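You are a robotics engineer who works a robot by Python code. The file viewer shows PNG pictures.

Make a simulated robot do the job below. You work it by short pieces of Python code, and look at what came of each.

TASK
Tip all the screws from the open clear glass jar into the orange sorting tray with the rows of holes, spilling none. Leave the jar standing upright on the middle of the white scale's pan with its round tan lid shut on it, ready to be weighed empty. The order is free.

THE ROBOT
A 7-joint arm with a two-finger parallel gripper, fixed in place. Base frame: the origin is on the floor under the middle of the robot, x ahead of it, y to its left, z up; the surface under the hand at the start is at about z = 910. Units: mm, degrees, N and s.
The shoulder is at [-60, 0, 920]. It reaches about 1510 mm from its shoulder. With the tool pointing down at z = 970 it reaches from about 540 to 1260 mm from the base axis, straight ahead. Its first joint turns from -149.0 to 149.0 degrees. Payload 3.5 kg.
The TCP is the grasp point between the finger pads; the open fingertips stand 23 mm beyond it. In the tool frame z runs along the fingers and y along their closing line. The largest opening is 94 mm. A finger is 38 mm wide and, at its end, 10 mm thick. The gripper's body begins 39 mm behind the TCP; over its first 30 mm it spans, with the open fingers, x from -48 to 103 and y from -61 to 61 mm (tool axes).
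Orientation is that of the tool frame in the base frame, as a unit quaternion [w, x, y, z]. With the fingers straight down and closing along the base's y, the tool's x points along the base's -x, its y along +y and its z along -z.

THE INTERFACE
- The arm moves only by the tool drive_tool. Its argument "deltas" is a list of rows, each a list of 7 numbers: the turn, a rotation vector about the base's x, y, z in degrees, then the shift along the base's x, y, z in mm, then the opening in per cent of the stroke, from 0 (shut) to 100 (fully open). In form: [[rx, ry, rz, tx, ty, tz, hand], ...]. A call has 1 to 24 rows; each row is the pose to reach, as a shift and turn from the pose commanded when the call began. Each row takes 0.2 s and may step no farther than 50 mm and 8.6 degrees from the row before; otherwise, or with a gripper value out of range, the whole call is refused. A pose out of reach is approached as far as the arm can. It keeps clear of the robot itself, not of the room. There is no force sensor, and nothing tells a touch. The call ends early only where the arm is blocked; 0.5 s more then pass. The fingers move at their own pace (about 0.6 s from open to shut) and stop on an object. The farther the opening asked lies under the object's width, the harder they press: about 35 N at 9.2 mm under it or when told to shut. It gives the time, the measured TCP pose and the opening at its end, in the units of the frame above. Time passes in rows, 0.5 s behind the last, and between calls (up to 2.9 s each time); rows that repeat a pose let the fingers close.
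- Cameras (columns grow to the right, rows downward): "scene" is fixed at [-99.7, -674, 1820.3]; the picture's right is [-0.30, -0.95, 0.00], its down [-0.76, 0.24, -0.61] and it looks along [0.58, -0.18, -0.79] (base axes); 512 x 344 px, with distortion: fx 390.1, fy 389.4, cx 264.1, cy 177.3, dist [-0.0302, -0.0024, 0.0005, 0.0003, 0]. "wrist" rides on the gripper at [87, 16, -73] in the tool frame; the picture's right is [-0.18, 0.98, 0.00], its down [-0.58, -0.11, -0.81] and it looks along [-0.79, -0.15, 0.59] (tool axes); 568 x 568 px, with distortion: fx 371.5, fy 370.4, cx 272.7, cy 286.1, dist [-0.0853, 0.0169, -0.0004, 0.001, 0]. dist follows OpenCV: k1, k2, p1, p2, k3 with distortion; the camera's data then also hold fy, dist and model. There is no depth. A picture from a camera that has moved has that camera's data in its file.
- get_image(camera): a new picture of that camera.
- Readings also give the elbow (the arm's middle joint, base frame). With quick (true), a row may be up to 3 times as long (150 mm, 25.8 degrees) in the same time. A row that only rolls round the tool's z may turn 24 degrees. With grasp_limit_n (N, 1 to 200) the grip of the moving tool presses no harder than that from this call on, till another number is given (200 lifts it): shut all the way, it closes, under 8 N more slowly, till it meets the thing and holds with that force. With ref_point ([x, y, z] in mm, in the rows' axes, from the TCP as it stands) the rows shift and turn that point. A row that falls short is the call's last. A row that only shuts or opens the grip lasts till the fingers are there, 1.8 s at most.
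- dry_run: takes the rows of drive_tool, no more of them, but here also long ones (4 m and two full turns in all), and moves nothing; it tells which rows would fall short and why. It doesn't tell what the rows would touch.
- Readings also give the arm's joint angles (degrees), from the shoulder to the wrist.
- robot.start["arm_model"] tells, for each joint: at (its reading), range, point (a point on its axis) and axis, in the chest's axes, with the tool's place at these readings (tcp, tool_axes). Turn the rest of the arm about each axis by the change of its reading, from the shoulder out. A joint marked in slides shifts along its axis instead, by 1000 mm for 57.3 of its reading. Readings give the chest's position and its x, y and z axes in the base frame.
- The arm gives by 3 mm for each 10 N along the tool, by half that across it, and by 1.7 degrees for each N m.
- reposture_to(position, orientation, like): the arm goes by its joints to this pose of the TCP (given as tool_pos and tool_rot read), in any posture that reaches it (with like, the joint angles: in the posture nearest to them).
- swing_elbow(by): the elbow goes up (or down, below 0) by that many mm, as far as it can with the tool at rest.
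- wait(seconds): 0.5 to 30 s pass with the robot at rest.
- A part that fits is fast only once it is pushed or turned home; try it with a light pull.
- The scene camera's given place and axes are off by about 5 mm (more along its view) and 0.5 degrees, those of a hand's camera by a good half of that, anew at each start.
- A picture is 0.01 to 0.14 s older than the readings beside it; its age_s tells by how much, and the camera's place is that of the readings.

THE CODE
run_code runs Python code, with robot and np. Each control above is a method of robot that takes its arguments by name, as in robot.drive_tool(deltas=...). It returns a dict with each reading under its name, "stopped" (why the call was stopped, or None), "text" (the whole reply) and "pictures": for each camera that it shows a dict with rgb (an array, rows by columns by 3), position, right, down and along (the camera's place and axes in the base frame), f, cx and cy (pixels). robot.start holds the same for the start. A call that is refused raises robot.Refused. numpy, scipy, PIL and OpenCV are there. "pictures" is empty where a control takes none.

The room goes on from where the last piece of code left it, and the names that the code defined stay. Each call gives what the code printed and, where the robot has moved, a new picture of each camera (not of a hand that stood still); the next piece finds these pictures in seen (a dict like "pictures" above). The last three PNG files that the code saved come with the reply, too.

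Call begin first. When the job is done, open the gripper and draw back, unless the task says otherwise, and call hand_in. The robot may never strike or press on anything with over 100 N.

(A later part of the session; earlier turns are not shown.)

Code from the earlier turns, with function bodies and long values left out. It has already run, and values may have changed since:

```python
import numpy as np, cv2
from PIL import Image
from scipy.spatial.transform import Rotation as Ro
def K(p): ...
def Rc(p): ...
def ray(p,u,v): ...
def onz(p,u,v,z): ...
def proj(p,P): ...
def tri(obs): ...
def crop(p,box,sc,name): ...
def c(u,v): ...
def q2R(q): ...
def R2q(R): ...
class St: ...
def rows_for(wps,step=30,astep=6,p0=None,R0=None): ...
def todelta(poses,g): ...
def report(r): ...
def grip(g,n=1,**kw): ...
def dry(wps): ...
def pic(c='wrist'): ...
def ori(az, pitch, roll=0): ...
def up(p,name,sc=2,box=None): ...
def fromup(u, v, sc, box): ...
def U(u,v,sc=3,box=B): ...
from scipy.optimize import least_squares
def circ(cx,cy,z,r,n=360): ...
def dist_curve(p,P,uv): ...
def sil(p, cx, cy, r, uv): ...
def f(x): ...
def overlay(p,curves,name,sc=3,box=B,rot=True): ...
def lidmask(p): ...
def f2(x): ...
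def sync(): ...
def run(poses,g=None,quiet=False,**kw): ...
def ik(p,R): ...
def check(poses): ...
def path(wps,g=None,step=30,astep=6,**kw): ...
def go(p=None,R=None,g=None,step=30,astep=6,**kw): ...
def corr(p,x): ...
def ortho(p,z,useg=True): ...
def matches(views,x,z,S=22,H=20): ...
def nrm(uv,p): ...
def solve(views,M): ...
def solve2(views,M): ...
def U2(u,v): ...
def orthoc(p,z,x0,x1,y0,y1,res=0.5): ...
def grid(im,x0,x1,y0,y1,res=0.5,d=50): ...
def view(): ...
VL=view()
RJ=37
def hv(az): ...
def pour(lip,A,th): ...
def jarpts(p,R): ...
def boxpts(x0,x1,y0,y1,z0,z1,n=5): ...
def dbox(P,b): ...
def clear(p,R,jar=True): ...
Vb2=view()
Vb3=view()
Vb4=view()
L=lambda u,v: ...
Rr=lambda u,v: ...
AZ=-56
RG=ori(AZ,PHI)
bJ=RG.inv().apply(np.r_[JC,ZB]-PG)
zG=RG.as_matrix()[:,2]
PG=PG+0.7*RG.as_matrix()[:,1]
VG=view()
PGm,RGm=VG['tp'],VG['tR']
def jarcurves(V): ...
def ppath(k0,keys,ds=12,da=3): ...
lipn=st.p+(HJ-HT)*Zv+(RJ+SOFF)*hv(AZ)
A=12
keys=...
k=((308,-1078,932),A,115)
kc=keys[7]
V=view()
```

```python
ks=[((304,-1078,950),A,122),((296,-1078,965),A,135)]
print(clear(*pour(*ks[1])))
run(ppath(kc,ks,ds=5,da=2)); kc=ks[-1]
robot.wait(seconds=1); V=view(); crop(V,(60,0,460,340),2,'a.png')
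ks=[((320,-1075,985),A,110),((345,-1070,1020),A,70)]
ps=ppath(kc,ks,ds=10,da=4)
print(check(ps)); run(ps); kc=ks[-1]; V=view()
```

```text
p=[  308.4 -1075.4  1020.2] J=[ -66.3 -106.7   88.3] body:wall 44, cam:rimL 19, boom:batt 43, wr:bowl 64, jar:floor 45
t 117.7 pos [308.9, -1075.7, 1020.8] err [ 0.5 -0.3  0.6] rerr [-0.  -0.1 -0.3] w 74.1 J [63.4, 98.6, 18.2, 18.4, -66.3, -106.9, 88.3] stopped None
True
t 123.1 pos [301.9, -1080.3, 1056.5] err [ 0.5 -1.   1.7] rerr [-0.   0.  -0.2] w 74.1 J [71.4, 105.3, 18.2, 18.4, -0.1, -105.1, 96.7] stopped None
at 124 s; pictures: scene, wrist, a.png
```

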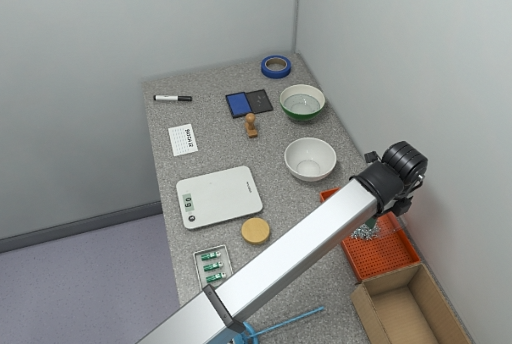

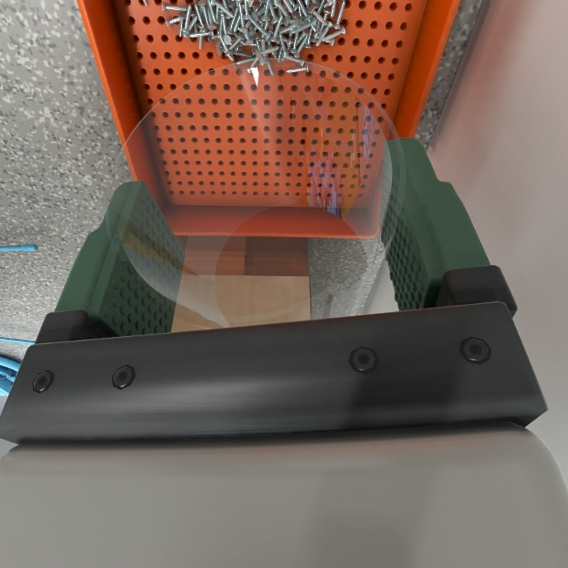

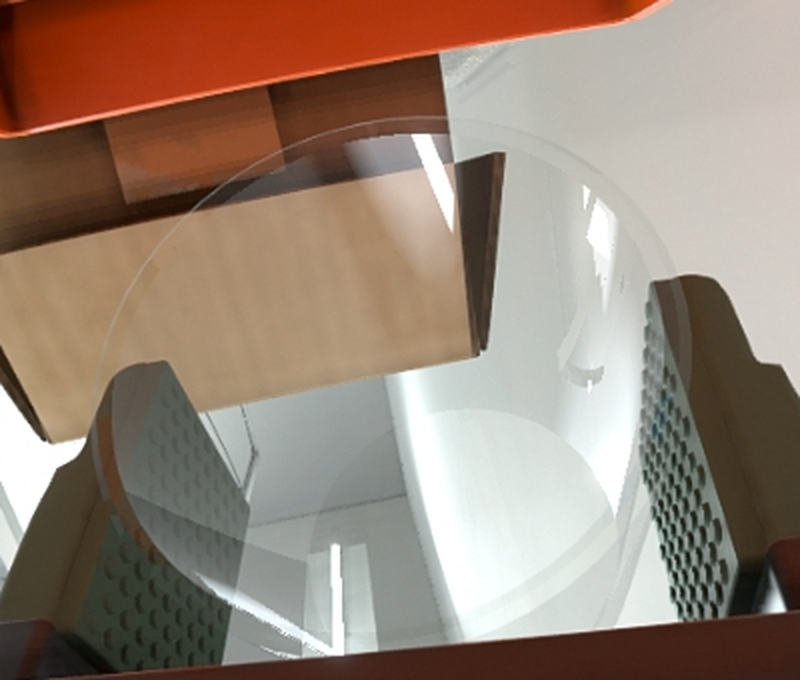

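```python
ks=[((352,-1060,1040),-8,45),((372,-1025,1070),-35,22),(lipn+[0,0,10],AZ,0)]
ps=ppath(kc,ks,ds=15,da=4.5)
for p,R in ps[::5]: print(clear(p,R))
assert check(ps); run(ps)
V=view(); Image.fromarray(V['rgb']).save('a.png')
go(PG+[0,0,12],RG,step=15); go(PG+[0,0,0],RG,step=3)
V=view(); print(V['tp'],PGm)
```

```text
p=[  300.1 -1076.4  1054.9] J=[   3.2 -104.7   99.4] body:wall 38, cam:wall 78, boom:wall 58, wr:wall 56, jar:box 59
p=[  296.9 -1059.7  1053.7] J=[ 17.9 -98.4 112.6] body:wall 62, cam:wall 83, boom:wall 79, wr:wall 76, jar:rimN 53
p=[  305.9 -1029.3  1055.6] J=[ 27.6 -85.5 126.2] body:box 54, cam:wall 100, boom:blue 94, wr:box 89, jar:rimN 41
p=[ 326.3 -993.  1060.2] J=[ 29.8 -66.8 139.7] body:box 56, cam:wall 141, boom:blue 92, wr:box 80, jar:rimN 45
p=[ 331.1 -935.1 1049. ] J=[ 26.5 -44.3 151.1] body:box 59, cam:box 132, boom:blue 77, wr:box 91, jar:rimN 49
t 128.6 pos [333.8, -914.6, 1045.5] err [ 0.  -0.6  0.5] rerr [ 0.1 -0.1 -0.2] w 74.1 J [68.7, 102.6, 9.0, 9.2, 21.2, -34.9, 158.1] stopped None
t 130.4 pos [333.6, -915.5, 977.2] err [-0.2 -1.5  0.2] rerr [ 0.2 -0.1 -0.1] w 74.1 J [68.7, 98.0, 8.7, 8.8, 24.0, -30.8, 154.8] stopped None
t 131.6 pos [333.4, -915.1, 964.9] err [-0.4 -1.1 -0.1] rerr [ 0.1 -0.  -0.1] w 74.1 J [68.8, 97.2, 8.6, 8.8, 24.6, -30.0, 154.1] stopped None
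[ 333.4 -915.   964.9] [ 334.1 -915.7  964.9]
at 132 s; pictures: scene, wrist, a.png
```

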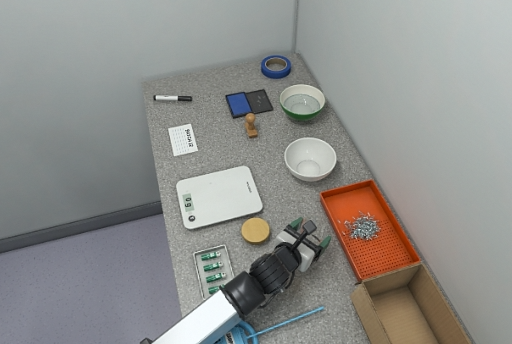

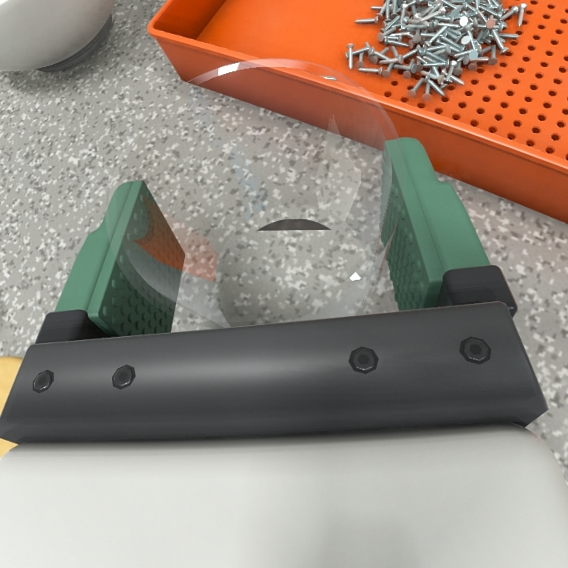

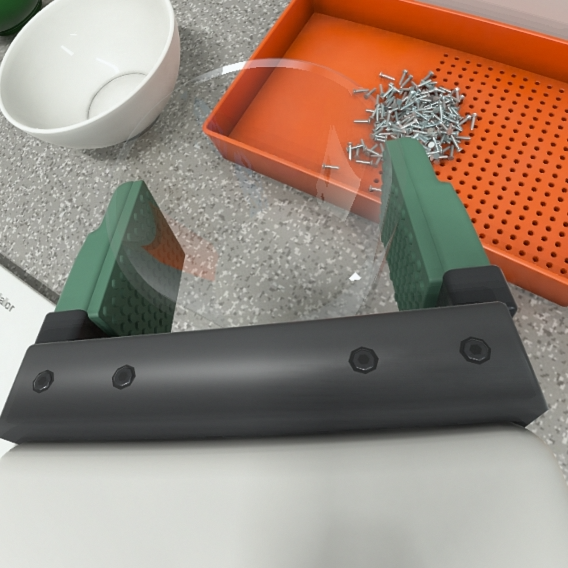

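```python
go(PG+[0,0,-0.5],RG); r=grip(100,4); Vj0=view()
go(PG-35*zG,RG,step=8); Vj1=view()
go(PG-80*zG+[0,0,5],RG,step=12); Vj2=view()
JC2=(Vj0['tp']+Vj0['tR'].apply(bJ))[:2]; print(JC2)
jc=[circ(*JC2,995,RJ,120),circ(*JC2,911,RJ,120)]
overlay(Vj0,jc,'a.png',2,(0,0,568,350),False);overlay(Vj1,jc,'b.png',2,(0,0,568,350),False)
```

```text
t 132.4 pos [333.4, -915.0, 964.9] err [-0.4 -1.   0.4] rerr [ 0.1 -0.  -0.1] w 74.1 J [68.8, 97.2, 8.6, 8.8, 24.5, -30.0, 154.1] stopped None
t 133.6 pos [333.1, -914.6, 964.8] err [-0.7 -0.6  0.3] rerr [ 0.2 -0.1 -0.1] w 94.2 J [68.7, 97.2, 8.7, 8.8, 24.5, -30.0, 154.2] stopped None
t 135.6 pos [314.8, -887.7, 978.4] err [-0.6 -1.   1.4] rerr [ 0.2 -0.2  0. ] w 94.2 J [69.3, 98.4, 7.8, 7.9, 24.6, -31.3, 154.2] stopped None
t 137.8 pos [291.3, -853.5, 998.9] err [-0.4 -1.9  1.5] rerr [ 0.3 -0.1  0. ] w 94.2 J [70.0, 100.3, 6.7, 6.8, 24.4, -33.4, 154.6] stopped None
[ 339.4 -923.6]
at 138 s; pictures: scene, wrist, a.png, b.png
```

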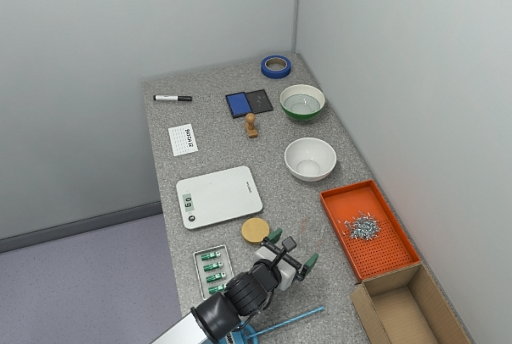

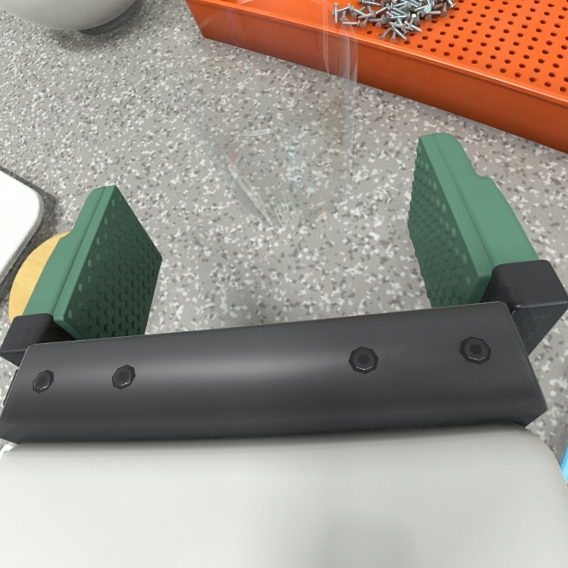

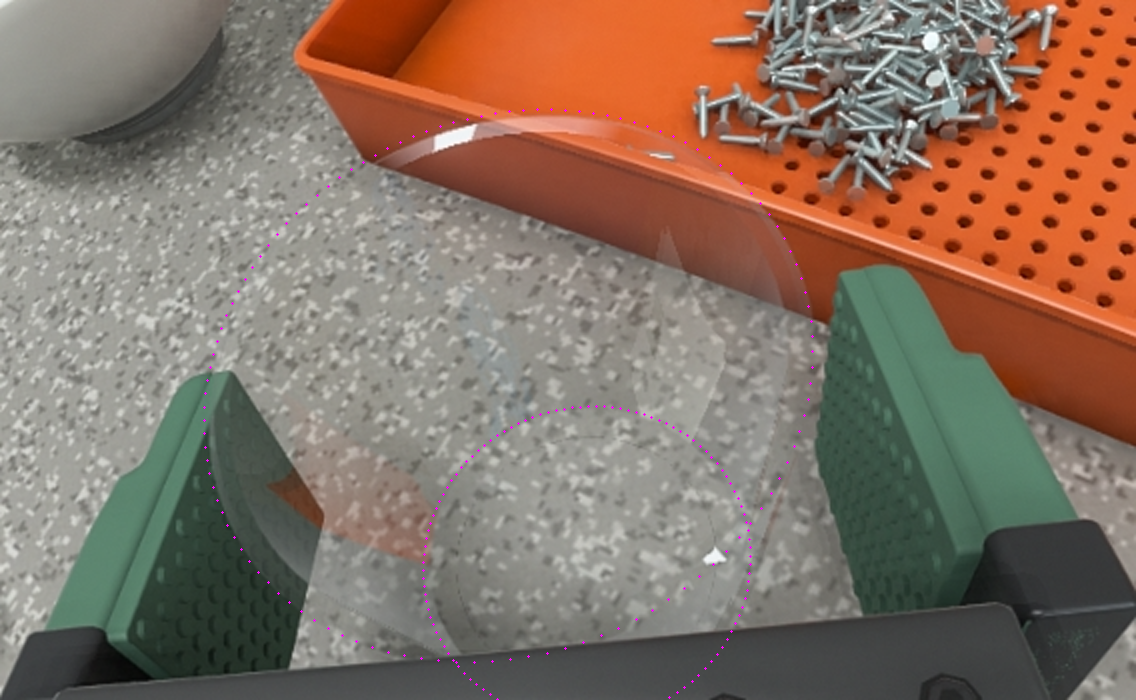

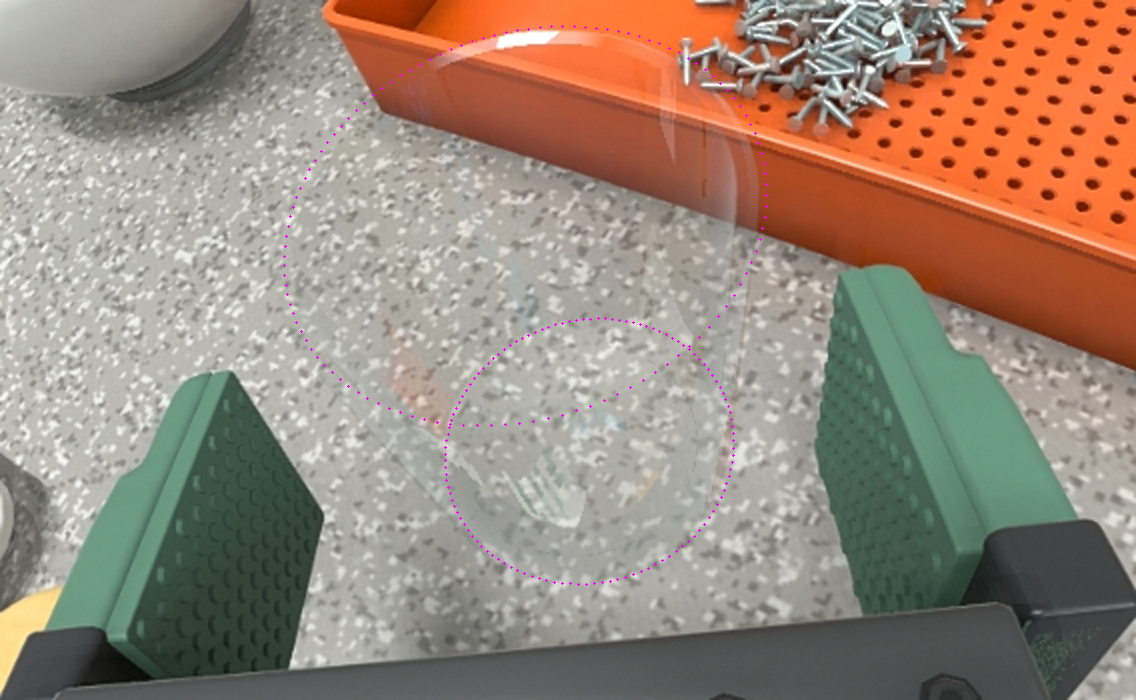

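```python
path([(PG-80*zG+[0,0,45],ori(AZ+5,28)),((300,-860,1090),ori(-40,50))],step=20)
R90=ori(90,90); R0=ori(0,90)
path([((340,-923,1080),R0)])
path([((340,-923,1080),R90)])
go((340,-923,1030),R90,step=12); Va=view()
overlay(Va,jc,'a.png',2,(0,0,568,350),False)
go((340,-923,1005),R90,step=6); Vb=view()
overlay(Vb,jc,'b.png',2,(0,0,568,350),False)
```

```text
t 140.6 pos [300.1, -859.2, 1090.0] err [0.1 0.8 0. ] rerr [ 0.2 -0.1 -0.4] w 94.2 J [70.7, 110.0, 9.9, 10.1, 19.8, -75.2, 150.5] stopped None
t 143.0 pos [339.8, -924.1, 1080.8] err [-0.2 -1.1  0.8] rerr [0.2 0.  0. ] w 94.2 J [66.6, 108.4, 14.9, 15.0, 0.1, -108.6, 113.5] stopped None
t 146.5 pos [339.6, -923.8, 1080.9] err [-0.4 -0.8  0.9] rerr [-0.   0.  -0.3] w 94.2 J [66.5, 108.4, 14.8, 15.0, -0.2, -108.4, 23.7] stopped None
t 148.0 pos [341.9, -925.0, 1030.5] err [ 1.9 -2.   0.5] rerr [ 0.2  0.  -0.3] w 94.2 J [66.5, 105.8, 14.4, 14.6, -0.1, -105.8, 23.7] stopped None
t 149.8 pos [340.1, -924.6, 1006.5] err [ 0.1 -1.6  1.5] rerr [ 0.2  0.  -0.3] w 94.2 J [66.5, 104.5, 14.3, 14.4, -0.1, -104.5, 23.7] stopped None
at 150 s; pictures: scene, wrist, a.png, b.png
```

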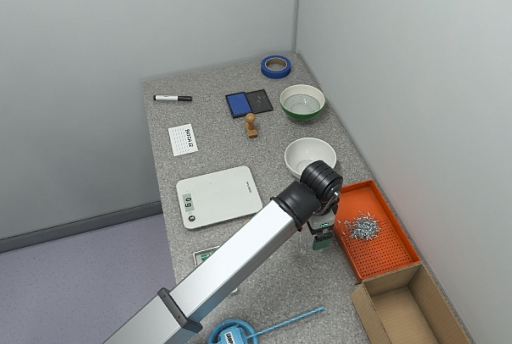

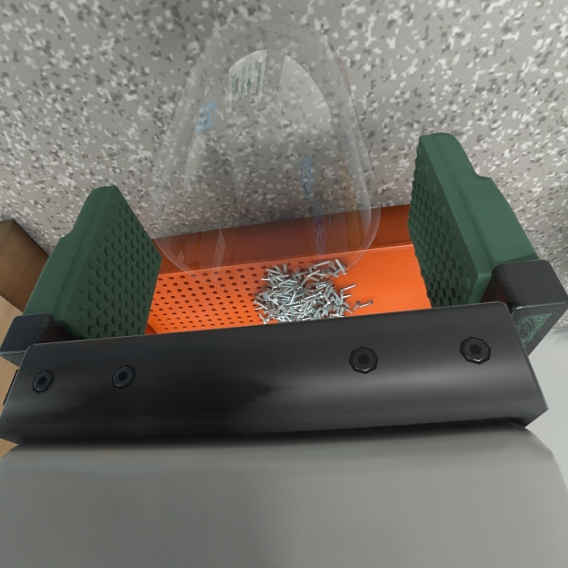

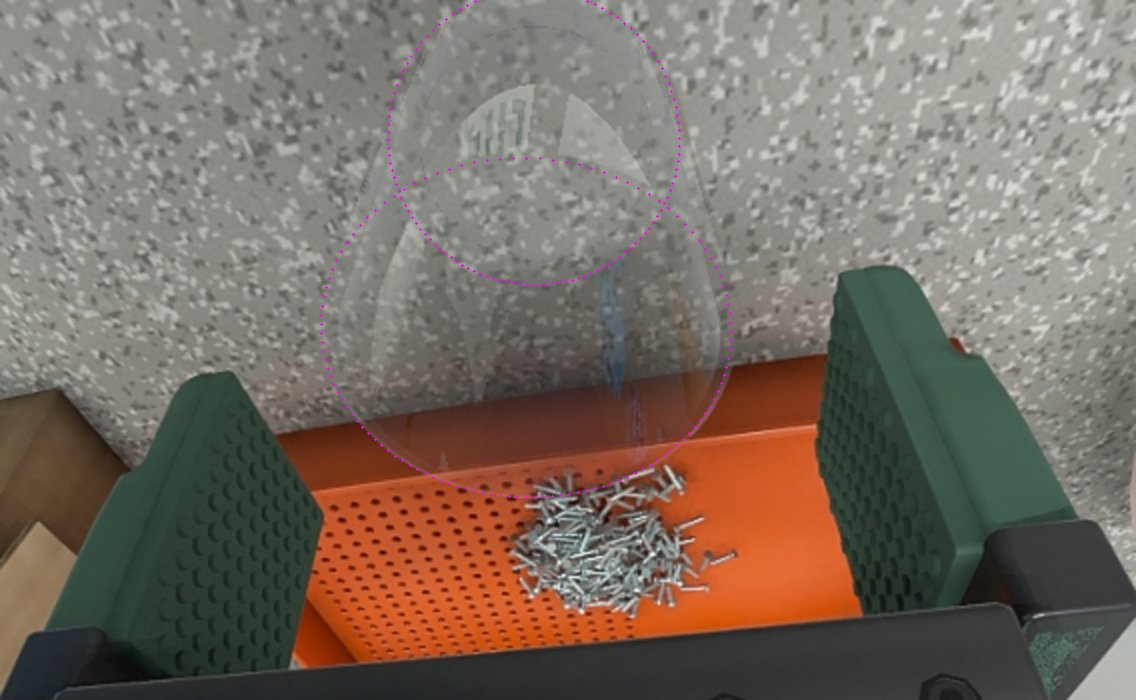

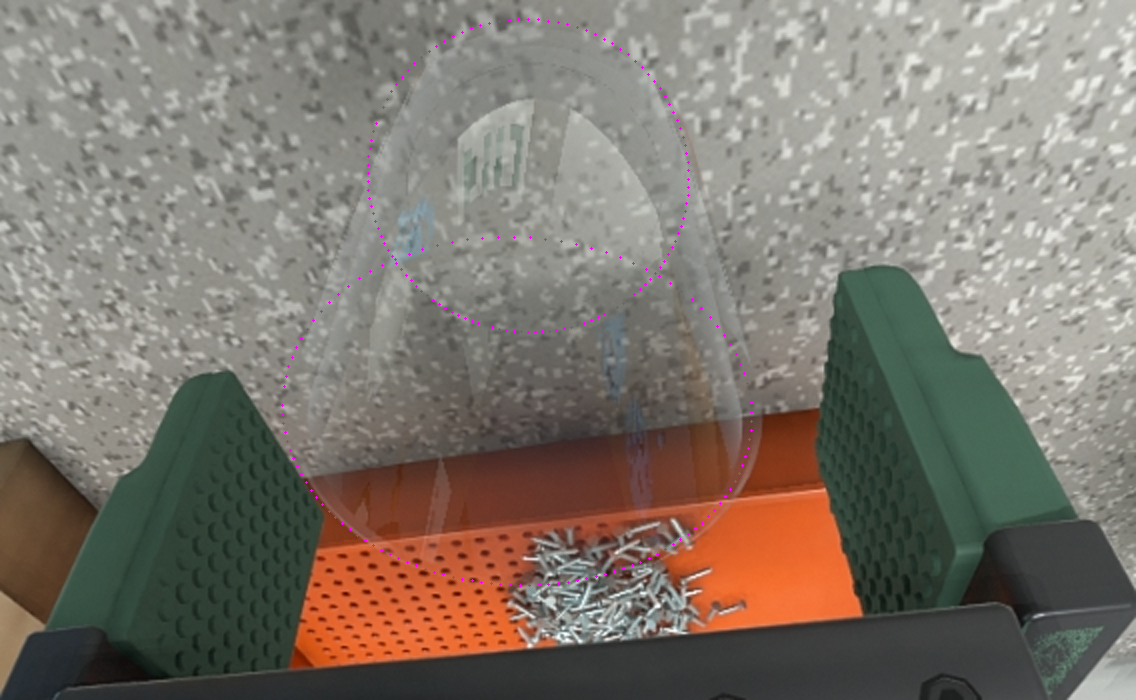

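```python
PJ=np.array([340.3,-922.3,0])
go(PJ+[0,0,985],R90,step=8)
grip(0,1,grasp_limit_n=15); grip(0,3); grip(100,4)
go(PJ+[0,0,1040],R90,step=15); go(PJ+[0,0,1040],R0)
go(PJ+[0,0,985],R0,step=10); robot.wait(seconds=0.5)
grip(0,1,grasp_limit_n=15); grip(0,3); Vc=view(); grip(100,4)
go(PJ+[0,0,1004],R0,step=8); Vd=view()
crop(Vd,(120,60,420,320),4,'a.png')
```

```text
t 151.2 pos [340.9, -924.5, 987.3] err [ 0.6 -2.2  2.3] rerr [ 0.2  0.  -0.3] w 94.2 J [66.5, 103.4, 14.1, 14.2, -0.1, -103.5, 23.7] stopped None
t 153.0 pos [340.6, -924.3, 985.8] err [ 0.3 -2.   0.8] rerr [ 0.4 -0.1 -0.3] w 73.7 J [66.5, 103.4, 14.1, 14.2, 0.1, -103.6, 23.7] stopped None
t 153.7 pos [340.6, -924.3, 985.8] err [ 0.3 -2.   0.8] rerr [ 0.4 -0.1 -0.3] w 73.7 J [66.5, 103.4, 14.1, 14.2, 0.1, -103.6, 23.7] stopped None
t 154.9 pos [340.5, -923.6, 985.9] err [ 0.2 -1.3  0.9] rerr [ 0.2 -0.1 -0.3] w 93.3 J [66.5, 103.4, 14.1, 14.2, 0.2, -103.6, 23.7] stopped None
t 156.1 pos [339.8, -923.7, 1041.0] err [-0.5 -1.4  1. ] rerr [ 0.2 -0.1 -0.2] w 93.3 J [66.6, 106.3, 14.5, 14.6, 0.2, -106.6, 23.7] stopped None
t 159.7 pos [340.0, -923.3, 1040.5] err [-0.3 -1.   0.5] rerr [ 0.5 -0.3 -0.3] w 93.3 J [66.6, 106.3, 14.5, 14.6, 0.4, -106.4, 114.0] stopped None
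t 161.4 pos [339.5, -922.9, 984.8] err [-0.8 -0.6 -0.2] rerr [ 0.3 -0.3 -0.2] w 93.3 J [66.6, 103.4, 14.1, 14.2, 0.4, -103.4, 113.7] stopped None
t 163.5 pos [339.6, -923.0, 985.2] err [-0.7 -0.7  0.2] rerr [ 0.  -0.3 -0.1] w 74.9 J [66.6, 103.4, 14.1, 14.2, 0.2, -103.2, 113.7] stopped None
t 164.2 pos [339.6, -923.0, 985.2] err [-0.7 -0.7  0.2] rerr [ 0.  -0.3 -0.1] w 74.9 J [66.6, 103.4, 14.1, 14.2, 0.2, -103.2, 113.7] stopped None
t 165.9 pos [339.9, -922.9, 985.0] err [-0.4 -0.6  0. ] rerr [ 0.1 -0.3 -0.1] w 93.8 J [66.6, 103.4, 14.1, 14.2, 0.3, -103.3, 113.7] stopped None
t 166.8 pos [340.9, -922.8, 1005.1] err [ 0.6 -0.5  1.1] rerr [ 0.1 -0.3 -0.1] w 93.8 J [66.5, 104.4, 14.2, 14.3, 0.3, -104.3, 113.8] stopped None
at 167 s; pictures: scene, wrist, a.png
```

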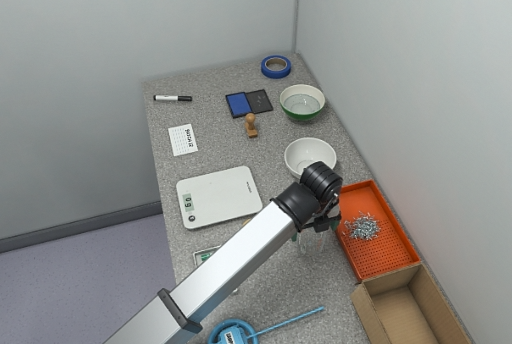

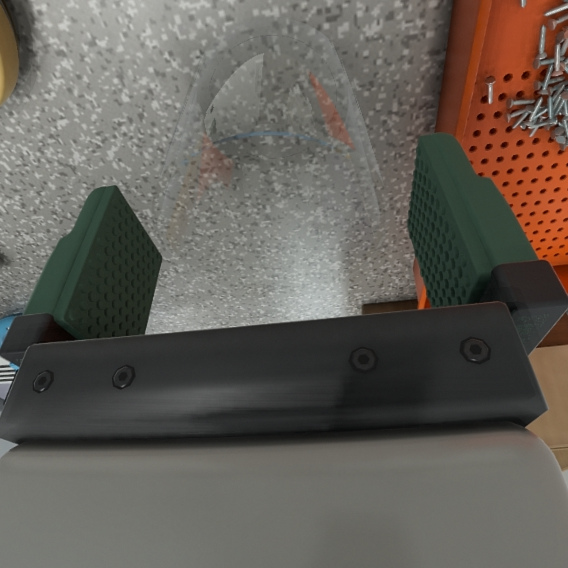

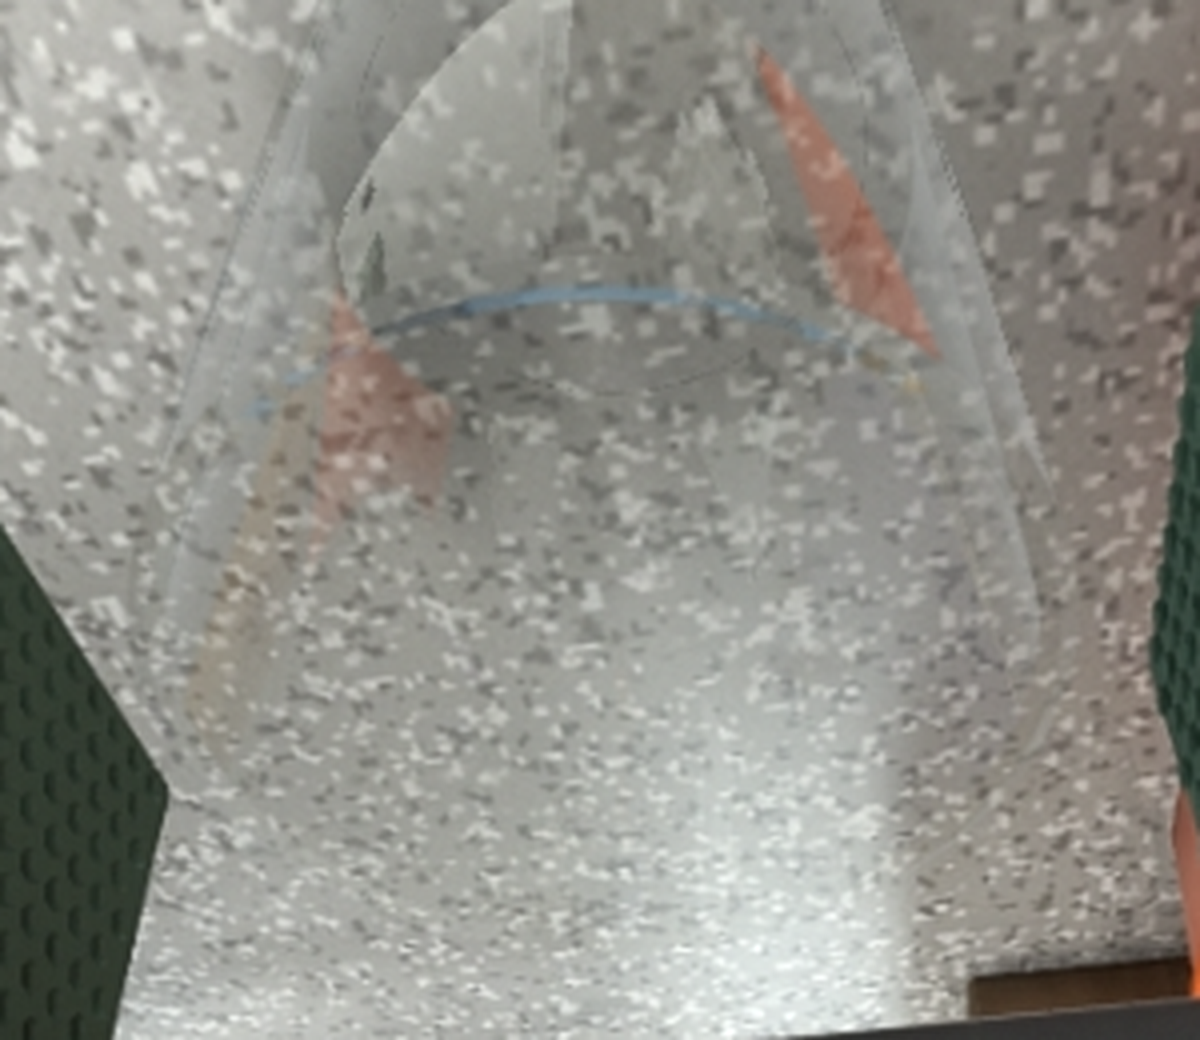

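```python
def toolcam(Vs):
    P=[];Rs=[]
    for V in Vs:
        P.append(V['tR'].inv().apply(V['position']-V['tp'])); Rs.append(Rc(V)@V['tR'].as_matrix())
    print(np.array(P).std(0))
    q=dict(Vs[0]); q['position']=np.median(P,0); M=Ro.from_matrix(np.array(Rs)).mean().as_matrix(); q['right'],q['down'],q['along']=M; return q
TC=toolcam([Va,Vb,Vc,Vd,Vj0,Vj1,Vj2,VG,VL,Vb2,Vb3,Vb4]); print(TC['position'])
def T(V): q=dict(TC); q['rgb']=V['rgb']; return q
C4=lambda u,v:(120+u/4-0.5,60+v/4-0.5)
def fj(x):
    cx,cy,z=x; r=37.3
    return [dist_curve(TC,circ(cx,cy,z,r),C4(*uv)) for uv in [(600,285),(470,298),(730,299),(375,327)]]+[3*sil(TC,cx,cy,r,C4(*uv)) for uv in [(160,470),(297,75),(1050,480),(890,20)]]
o=least_squares(fj,[0,0,10]); print(o.x,o.fun)
go(PJ+[0,0,1045],R0,step=12)
path([((410,-795,1045),R0),((410,-795,975),R0)],step=20); Ve=view()
overlay(Ve,[circ(410.5,-796,935,37.3,120),circ(410.5,-796,921,37.3,120)],'a.png',2,(0,0,568,350),False)
```

```text
[1.  1.3 0.9]
[ 84.8  18.2 -74.7]
[-1.7  0.4 10.8] [-0.1  0.1 -0.3  0.4  1.6 -1.6  3.8 -4.1]
t 168.5 pos [340.1, -923.2, 1044.9] err [-0.2 -0.9 -0.1] rerr [ 0.1 -0.3 -0.1] w 93.8 J [66.6, 106.6, 14.5, 14.6, 0.3, -106.5, 113.8] stopped None
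t 171.5 pos [410.1, -797.0, 976.2] err [ 0.1 -2.   1.2] rerr [ 0.1 -0.3 -0.2] w 93.8 J [59.5, 103.9, 11.8, 11.9, 0.3, -103.8, 120.9] stopped None
at 172 s; pictures: scene, wrist, a.png
```

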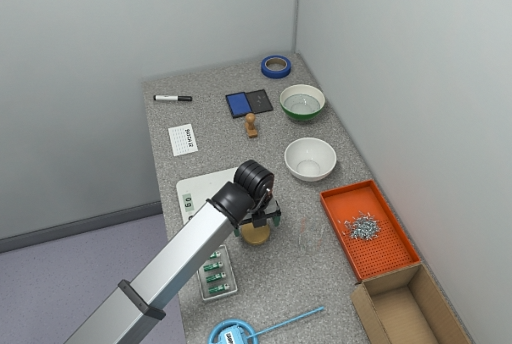

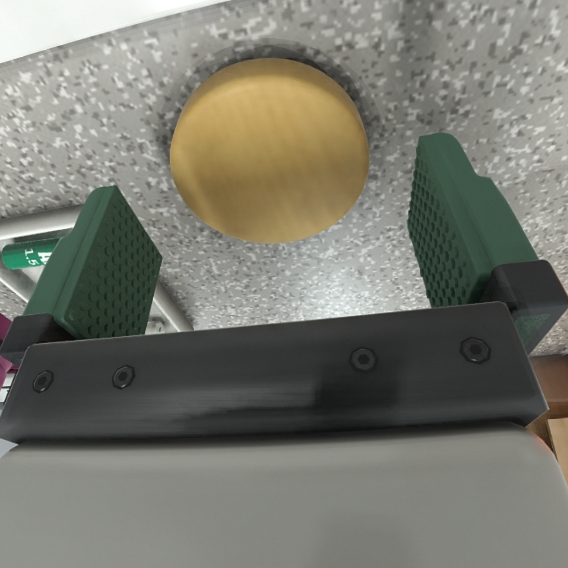

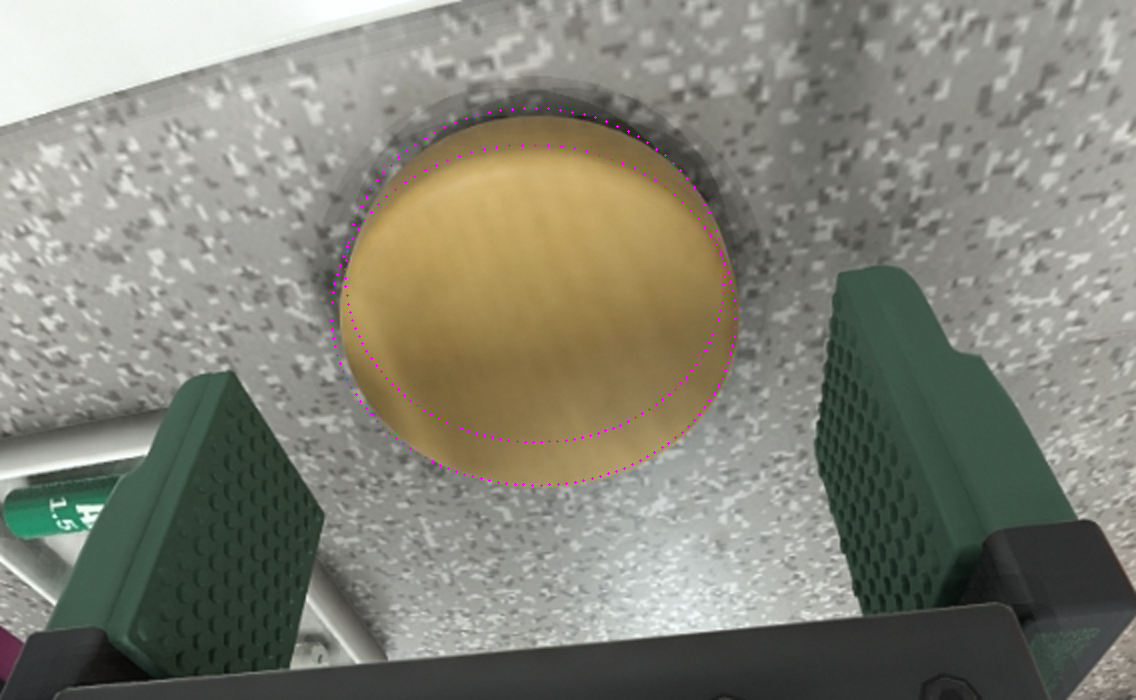

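```python
go((410,-795,945),R0,step=8); robot.wait(seconds=0.5)
grip(0,1,grasp_limit_n=30); grip(0,4); Vf=view()
from scipy import ndimage as ndi
def lidfit(V,r=37.3,zt=None,th=14.0):
    rgb=cv2.GaussianBlur(V['rgb'].astype(np.float32),(0,0),0.7); y=(rgb[...,0]-rgb[...,2])/(rgb.sum(2)+30)
    m=(y>0.09); lab,n=ndi.label(m); m=ndi.binary_fill_holes(lab==lab[180,270])
    cn=max(cv2.findContours(m.astype(np.uint8),cv2.RETR_EXTERNAL,cv2.CHAIN_APPROX_NONE)[0],key=len)[:,0][::8].astype(float)
    cn=cn+0.5*(cn-cn.mean(0))/np.linalg.norm(cn-cn.mean(0),axis=1)[:,None]
    def f(x):
        z=x[2] if zt is None else zt
        q=proj(TC,np.vstack([circ(x[0],x[1],z,r-1.2,180),circ(x[0],x[1],z+1.5,r,180),circ(x[0],x[1],z+th-0.5,r,180)])).astype(np.float32)
        h=cv2.convexHull(q); return [cv2.pointPolygonTest(h,(float(u),float(v)),True) for u,v in cn]
    o=least_squares(f,[0.5,0.5,10],diff_step=None,x_scale=1,loss='soft_l1',jac=lambda x:np.array([(np.array(f(x+0.05*e))-np.array(f(x-0.05*e)))/0.1 for e in np.eye(3)]).T)
    return np.round(o.x,2).tolist(),round(float(np.sqrt(np.mean(o.fun**2))),2)
for V in (VL,Vf,Ve): print(V['tp'],lidfit(V),lidfit(V,zt=V['tp'][2]-935))
```

```text
t 173.1 pos [408.2, -795.9, 944.3] err [-1.8 -0.9 -0.7] rerr [ 0.1 -0.2 -0.2] w 93.8 J [59.5, 102.1, 11.5, 11.6, 0.3, -102.0, 120.8] stopped None
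t 175.1 pos [408.7, -796.1, 944.8] err [-1.3 -1.1 -0.2] rerr [ 0.1 -0.3 -0.2] w 73.5 J [59.4, 102.1, 11.6, 11.7, 0.3, -102.0, 120.9] stopped None
t 175.9 pos [408.6, -796.1, 944.8] err [-1.4 -1.1 -0.2] rerr [ 0.1 -0.3 -0.2] w 73.5 J [59.5, 102.1, 11.6, 11.7, 0.3, -102.0, 120.9] stopped None
[ 239.9 -851.6  945.4] ([3.69, 1.19, 9.36], 5.39) ([3.18, 1.05, 10.0], 5.57)
[ 408.6 -796.1  944.8] ([0.14, 0.84, 9.12], 0.97) ([-0.22, 0.72, 10.0], 1.13)
[ 410.1 -797.   976.4] ([-0.7, 0.29, 39.97], 0.55) ([-1.29, 0.18, 10.0], 1.13)
at 176 s; pictures: scene, wrist
```

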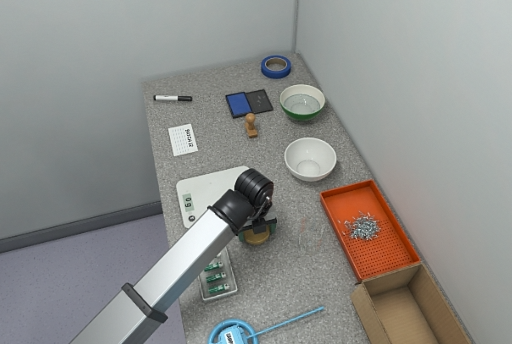

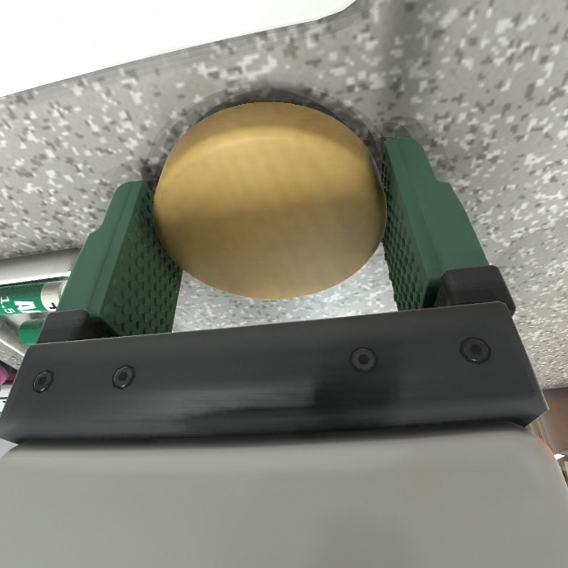

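```python
path([((410,-795,1055),R0),(PJ+[0,0,1055],R0)],step=20)
go(PJ+[0,0,1034],R0,step=5); Vg=view(); print(Vg['tp'],lidfit(Vg))
zr=Vg['tp'][2]-994
overlay(T(Vg),[circ(0,0.5,zr,37.3,120),circ(0,0.5,zr+83,37.3,120)],'a.png',3,(110,0,440,320),False)
```

```text
t 179.7 pos [340.2, -923.9, 1054.8] err [-0.1 -1.6 -0.2] rerr [ 0.1 -0.3 -0.2] w 73.5 J [66.6, 107.1, 14.6, 14.7, 0.3, -107.0, 113.8] stopped None
t 181.0 pos [340.5, -924.5, 1034.9] err [ 0.2 -2.2  0.9] rerr [ 0.  -0.3 -0.2] w 73.5 J [66.6, 106.0, 14.4, 14.5, 0.3, -105.8, 113.8] stopped None
[ 340.4 -924.5 1035. ] ([0.14, 0.75, 9.06], 0.9)
at 182 s; pictures: scene, wrist, a.png
```

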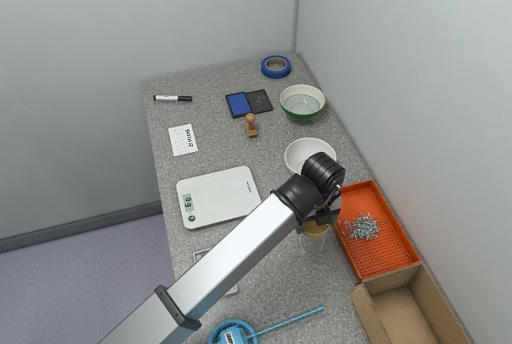

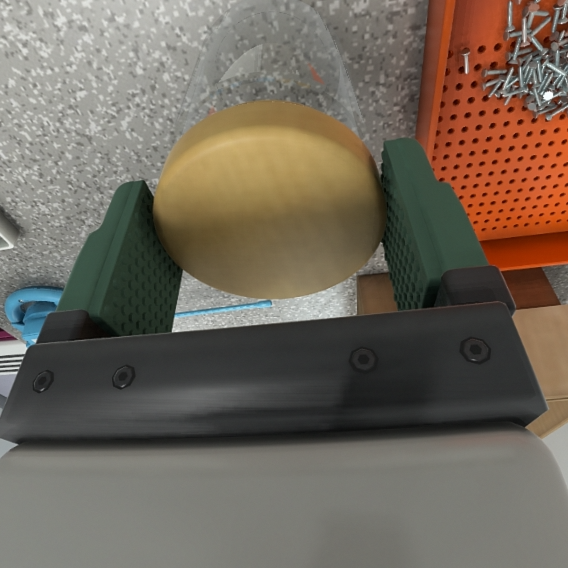

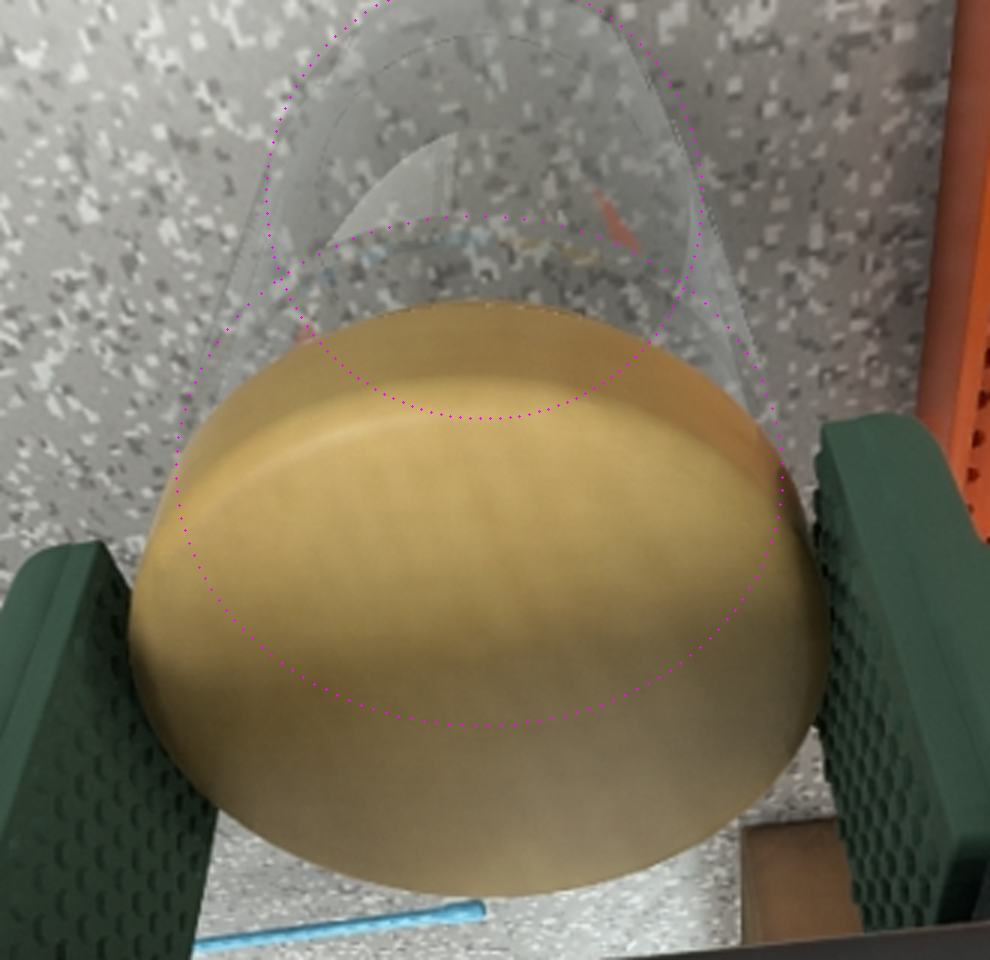

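```python
PL=PJ+[-0.6,0.7,0]
for z in (1030,1026,1023,1020,1017):
    go(PL+[0,0,z],R0,step=2,quiet=True); V=view(); print(z,V['tp'],np.round((V['tR']*R0.inv()).as_rotvec(degrees=True),1),V['w'],lidfit(V))
    if z==1026: crop(V,(110,0,440,320),3,'a.png')
crop(V,(110,0,440,320),3,'b.png'); crop(pic('scene'),(280,195,350,275),10,'c.png')
```

```text
1030 [ 339.9 -923.  1029.8] [ 0.1 -0.3 -0.2] 73.5 ([0.11, 0.85, 9.08], 0.91)
1026 [ 339.9 -922.5 1026.4] [ 0.  -0.3 -0.2] 73.5 ([0.11, 0.77, 9.11], 0.9)
1023 [ 340.1 -922.1 1023.1] [ 0.1 -0.3 -0.2] 73.5 ([0.11, 0.79, 9.09], 0.95)
1020 [ 340.1 -921.9 1020.3] [ 0.1 -0.3 -0.2] 73.5 ([0.13, 0.85, 9.02], 0.85)
1017 [ 339.6 -921.7 1018.5] [ 0.2 -0.5 -0.3] 73.5 ([0.11, 0.79, 9.04], 0.86)
at 188 s; pictures: scene, wrist, a.png, b.png, c.png
```

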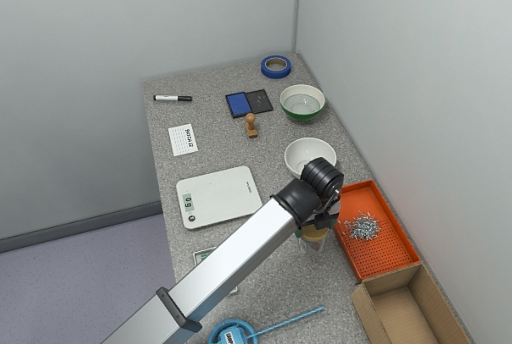

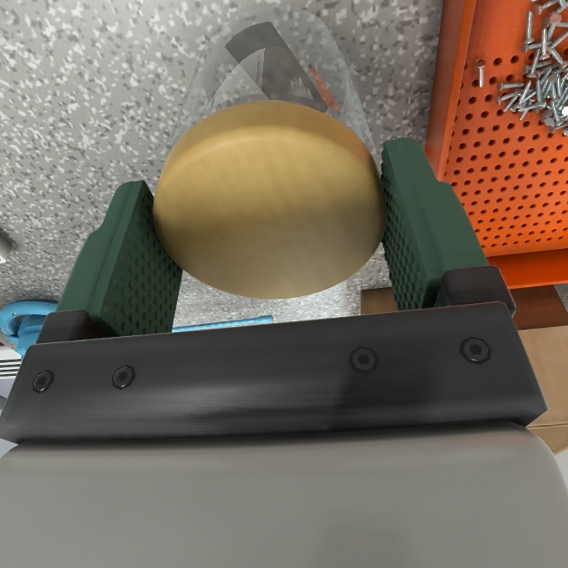

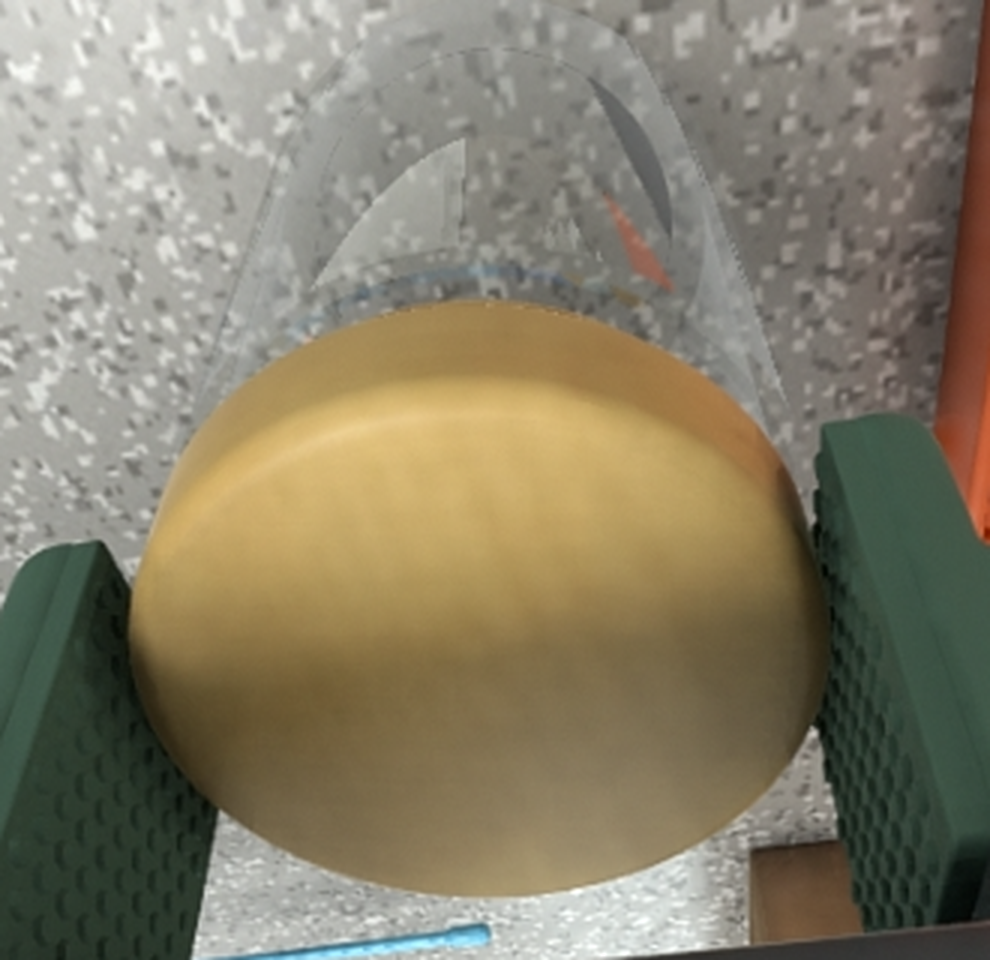

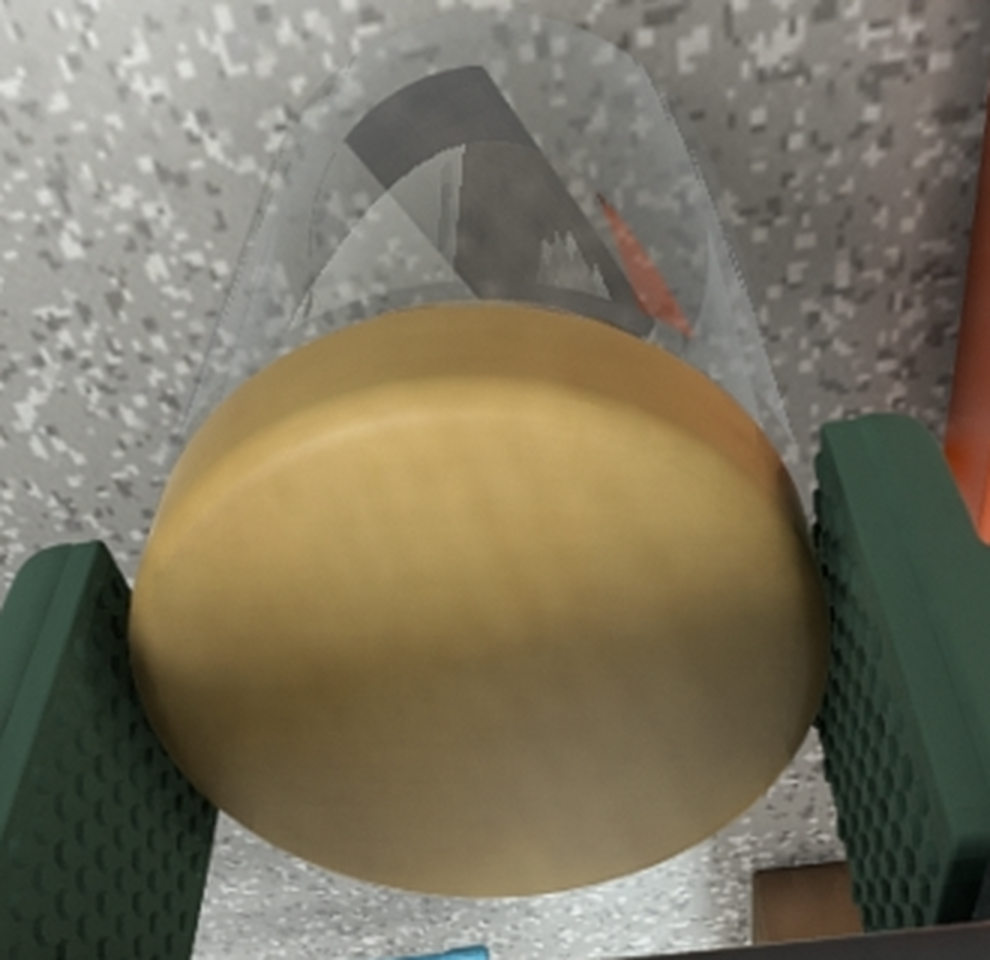

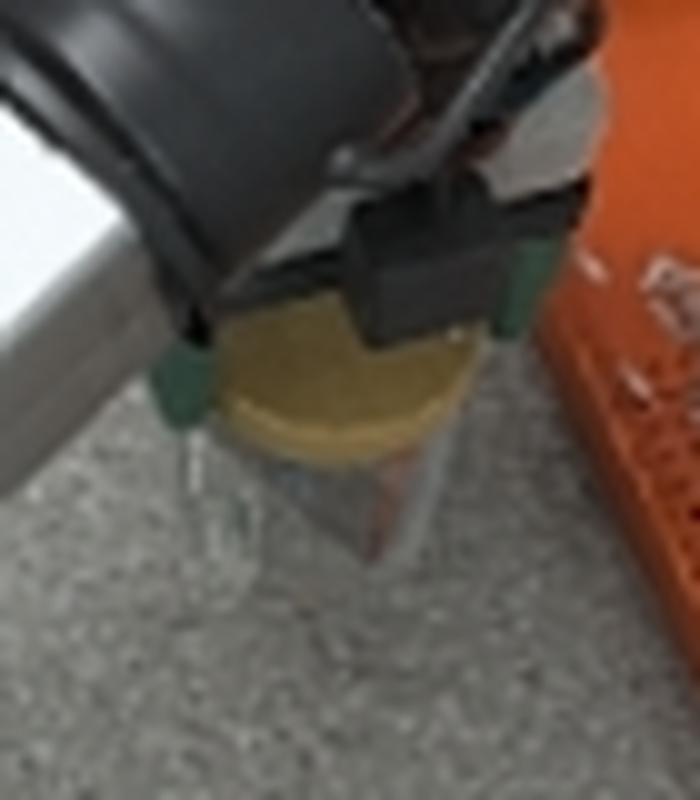

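```python
for z in (1014,1011,1008,1005):
    go(PL+[0,0,z],R0,step=1.5,quiet=True); V=view(); lf=lidfit(V); print(z,V['tp'],np.round((V['tR']*R0.inv()).as_rotvec(degrees=True),1),V['w'],lf,'lid top',V['tp'][2]-lf[0][2])
    if V['tp'][2]-z>11: break
crop(V,(110,0,440,320),3,'b.png')
```

```text
1014 [ 339.6 -921.7 1018.4] [ 0.2 -0.5 -0.2] 73.5 ([0.06, 0.79, 9.1], 0.8) lid top 1009.3
1011 [ 339.6 -921.7 1018.4] [ 0.3 -0.3 -0.2] 73.5 ([0.07, 0.79, 9.07], 0.8) lid top 1009.3299999999999
1008 [ 339.6 -921.6 1018.2] [ 0.1 -0.3 -0.1] 73.5 ([0.11, 0.74, 8.75], 0.81) lid top 1009.45
1005 [ 339.4 -923.3 1016.4] [-0.2 -0.3 -0.1] 73.5 ([0.22, 0.72, 7.64], 0.84) lid top 1008.76
at 192 s; pictures: scene, wrist, b.png
```

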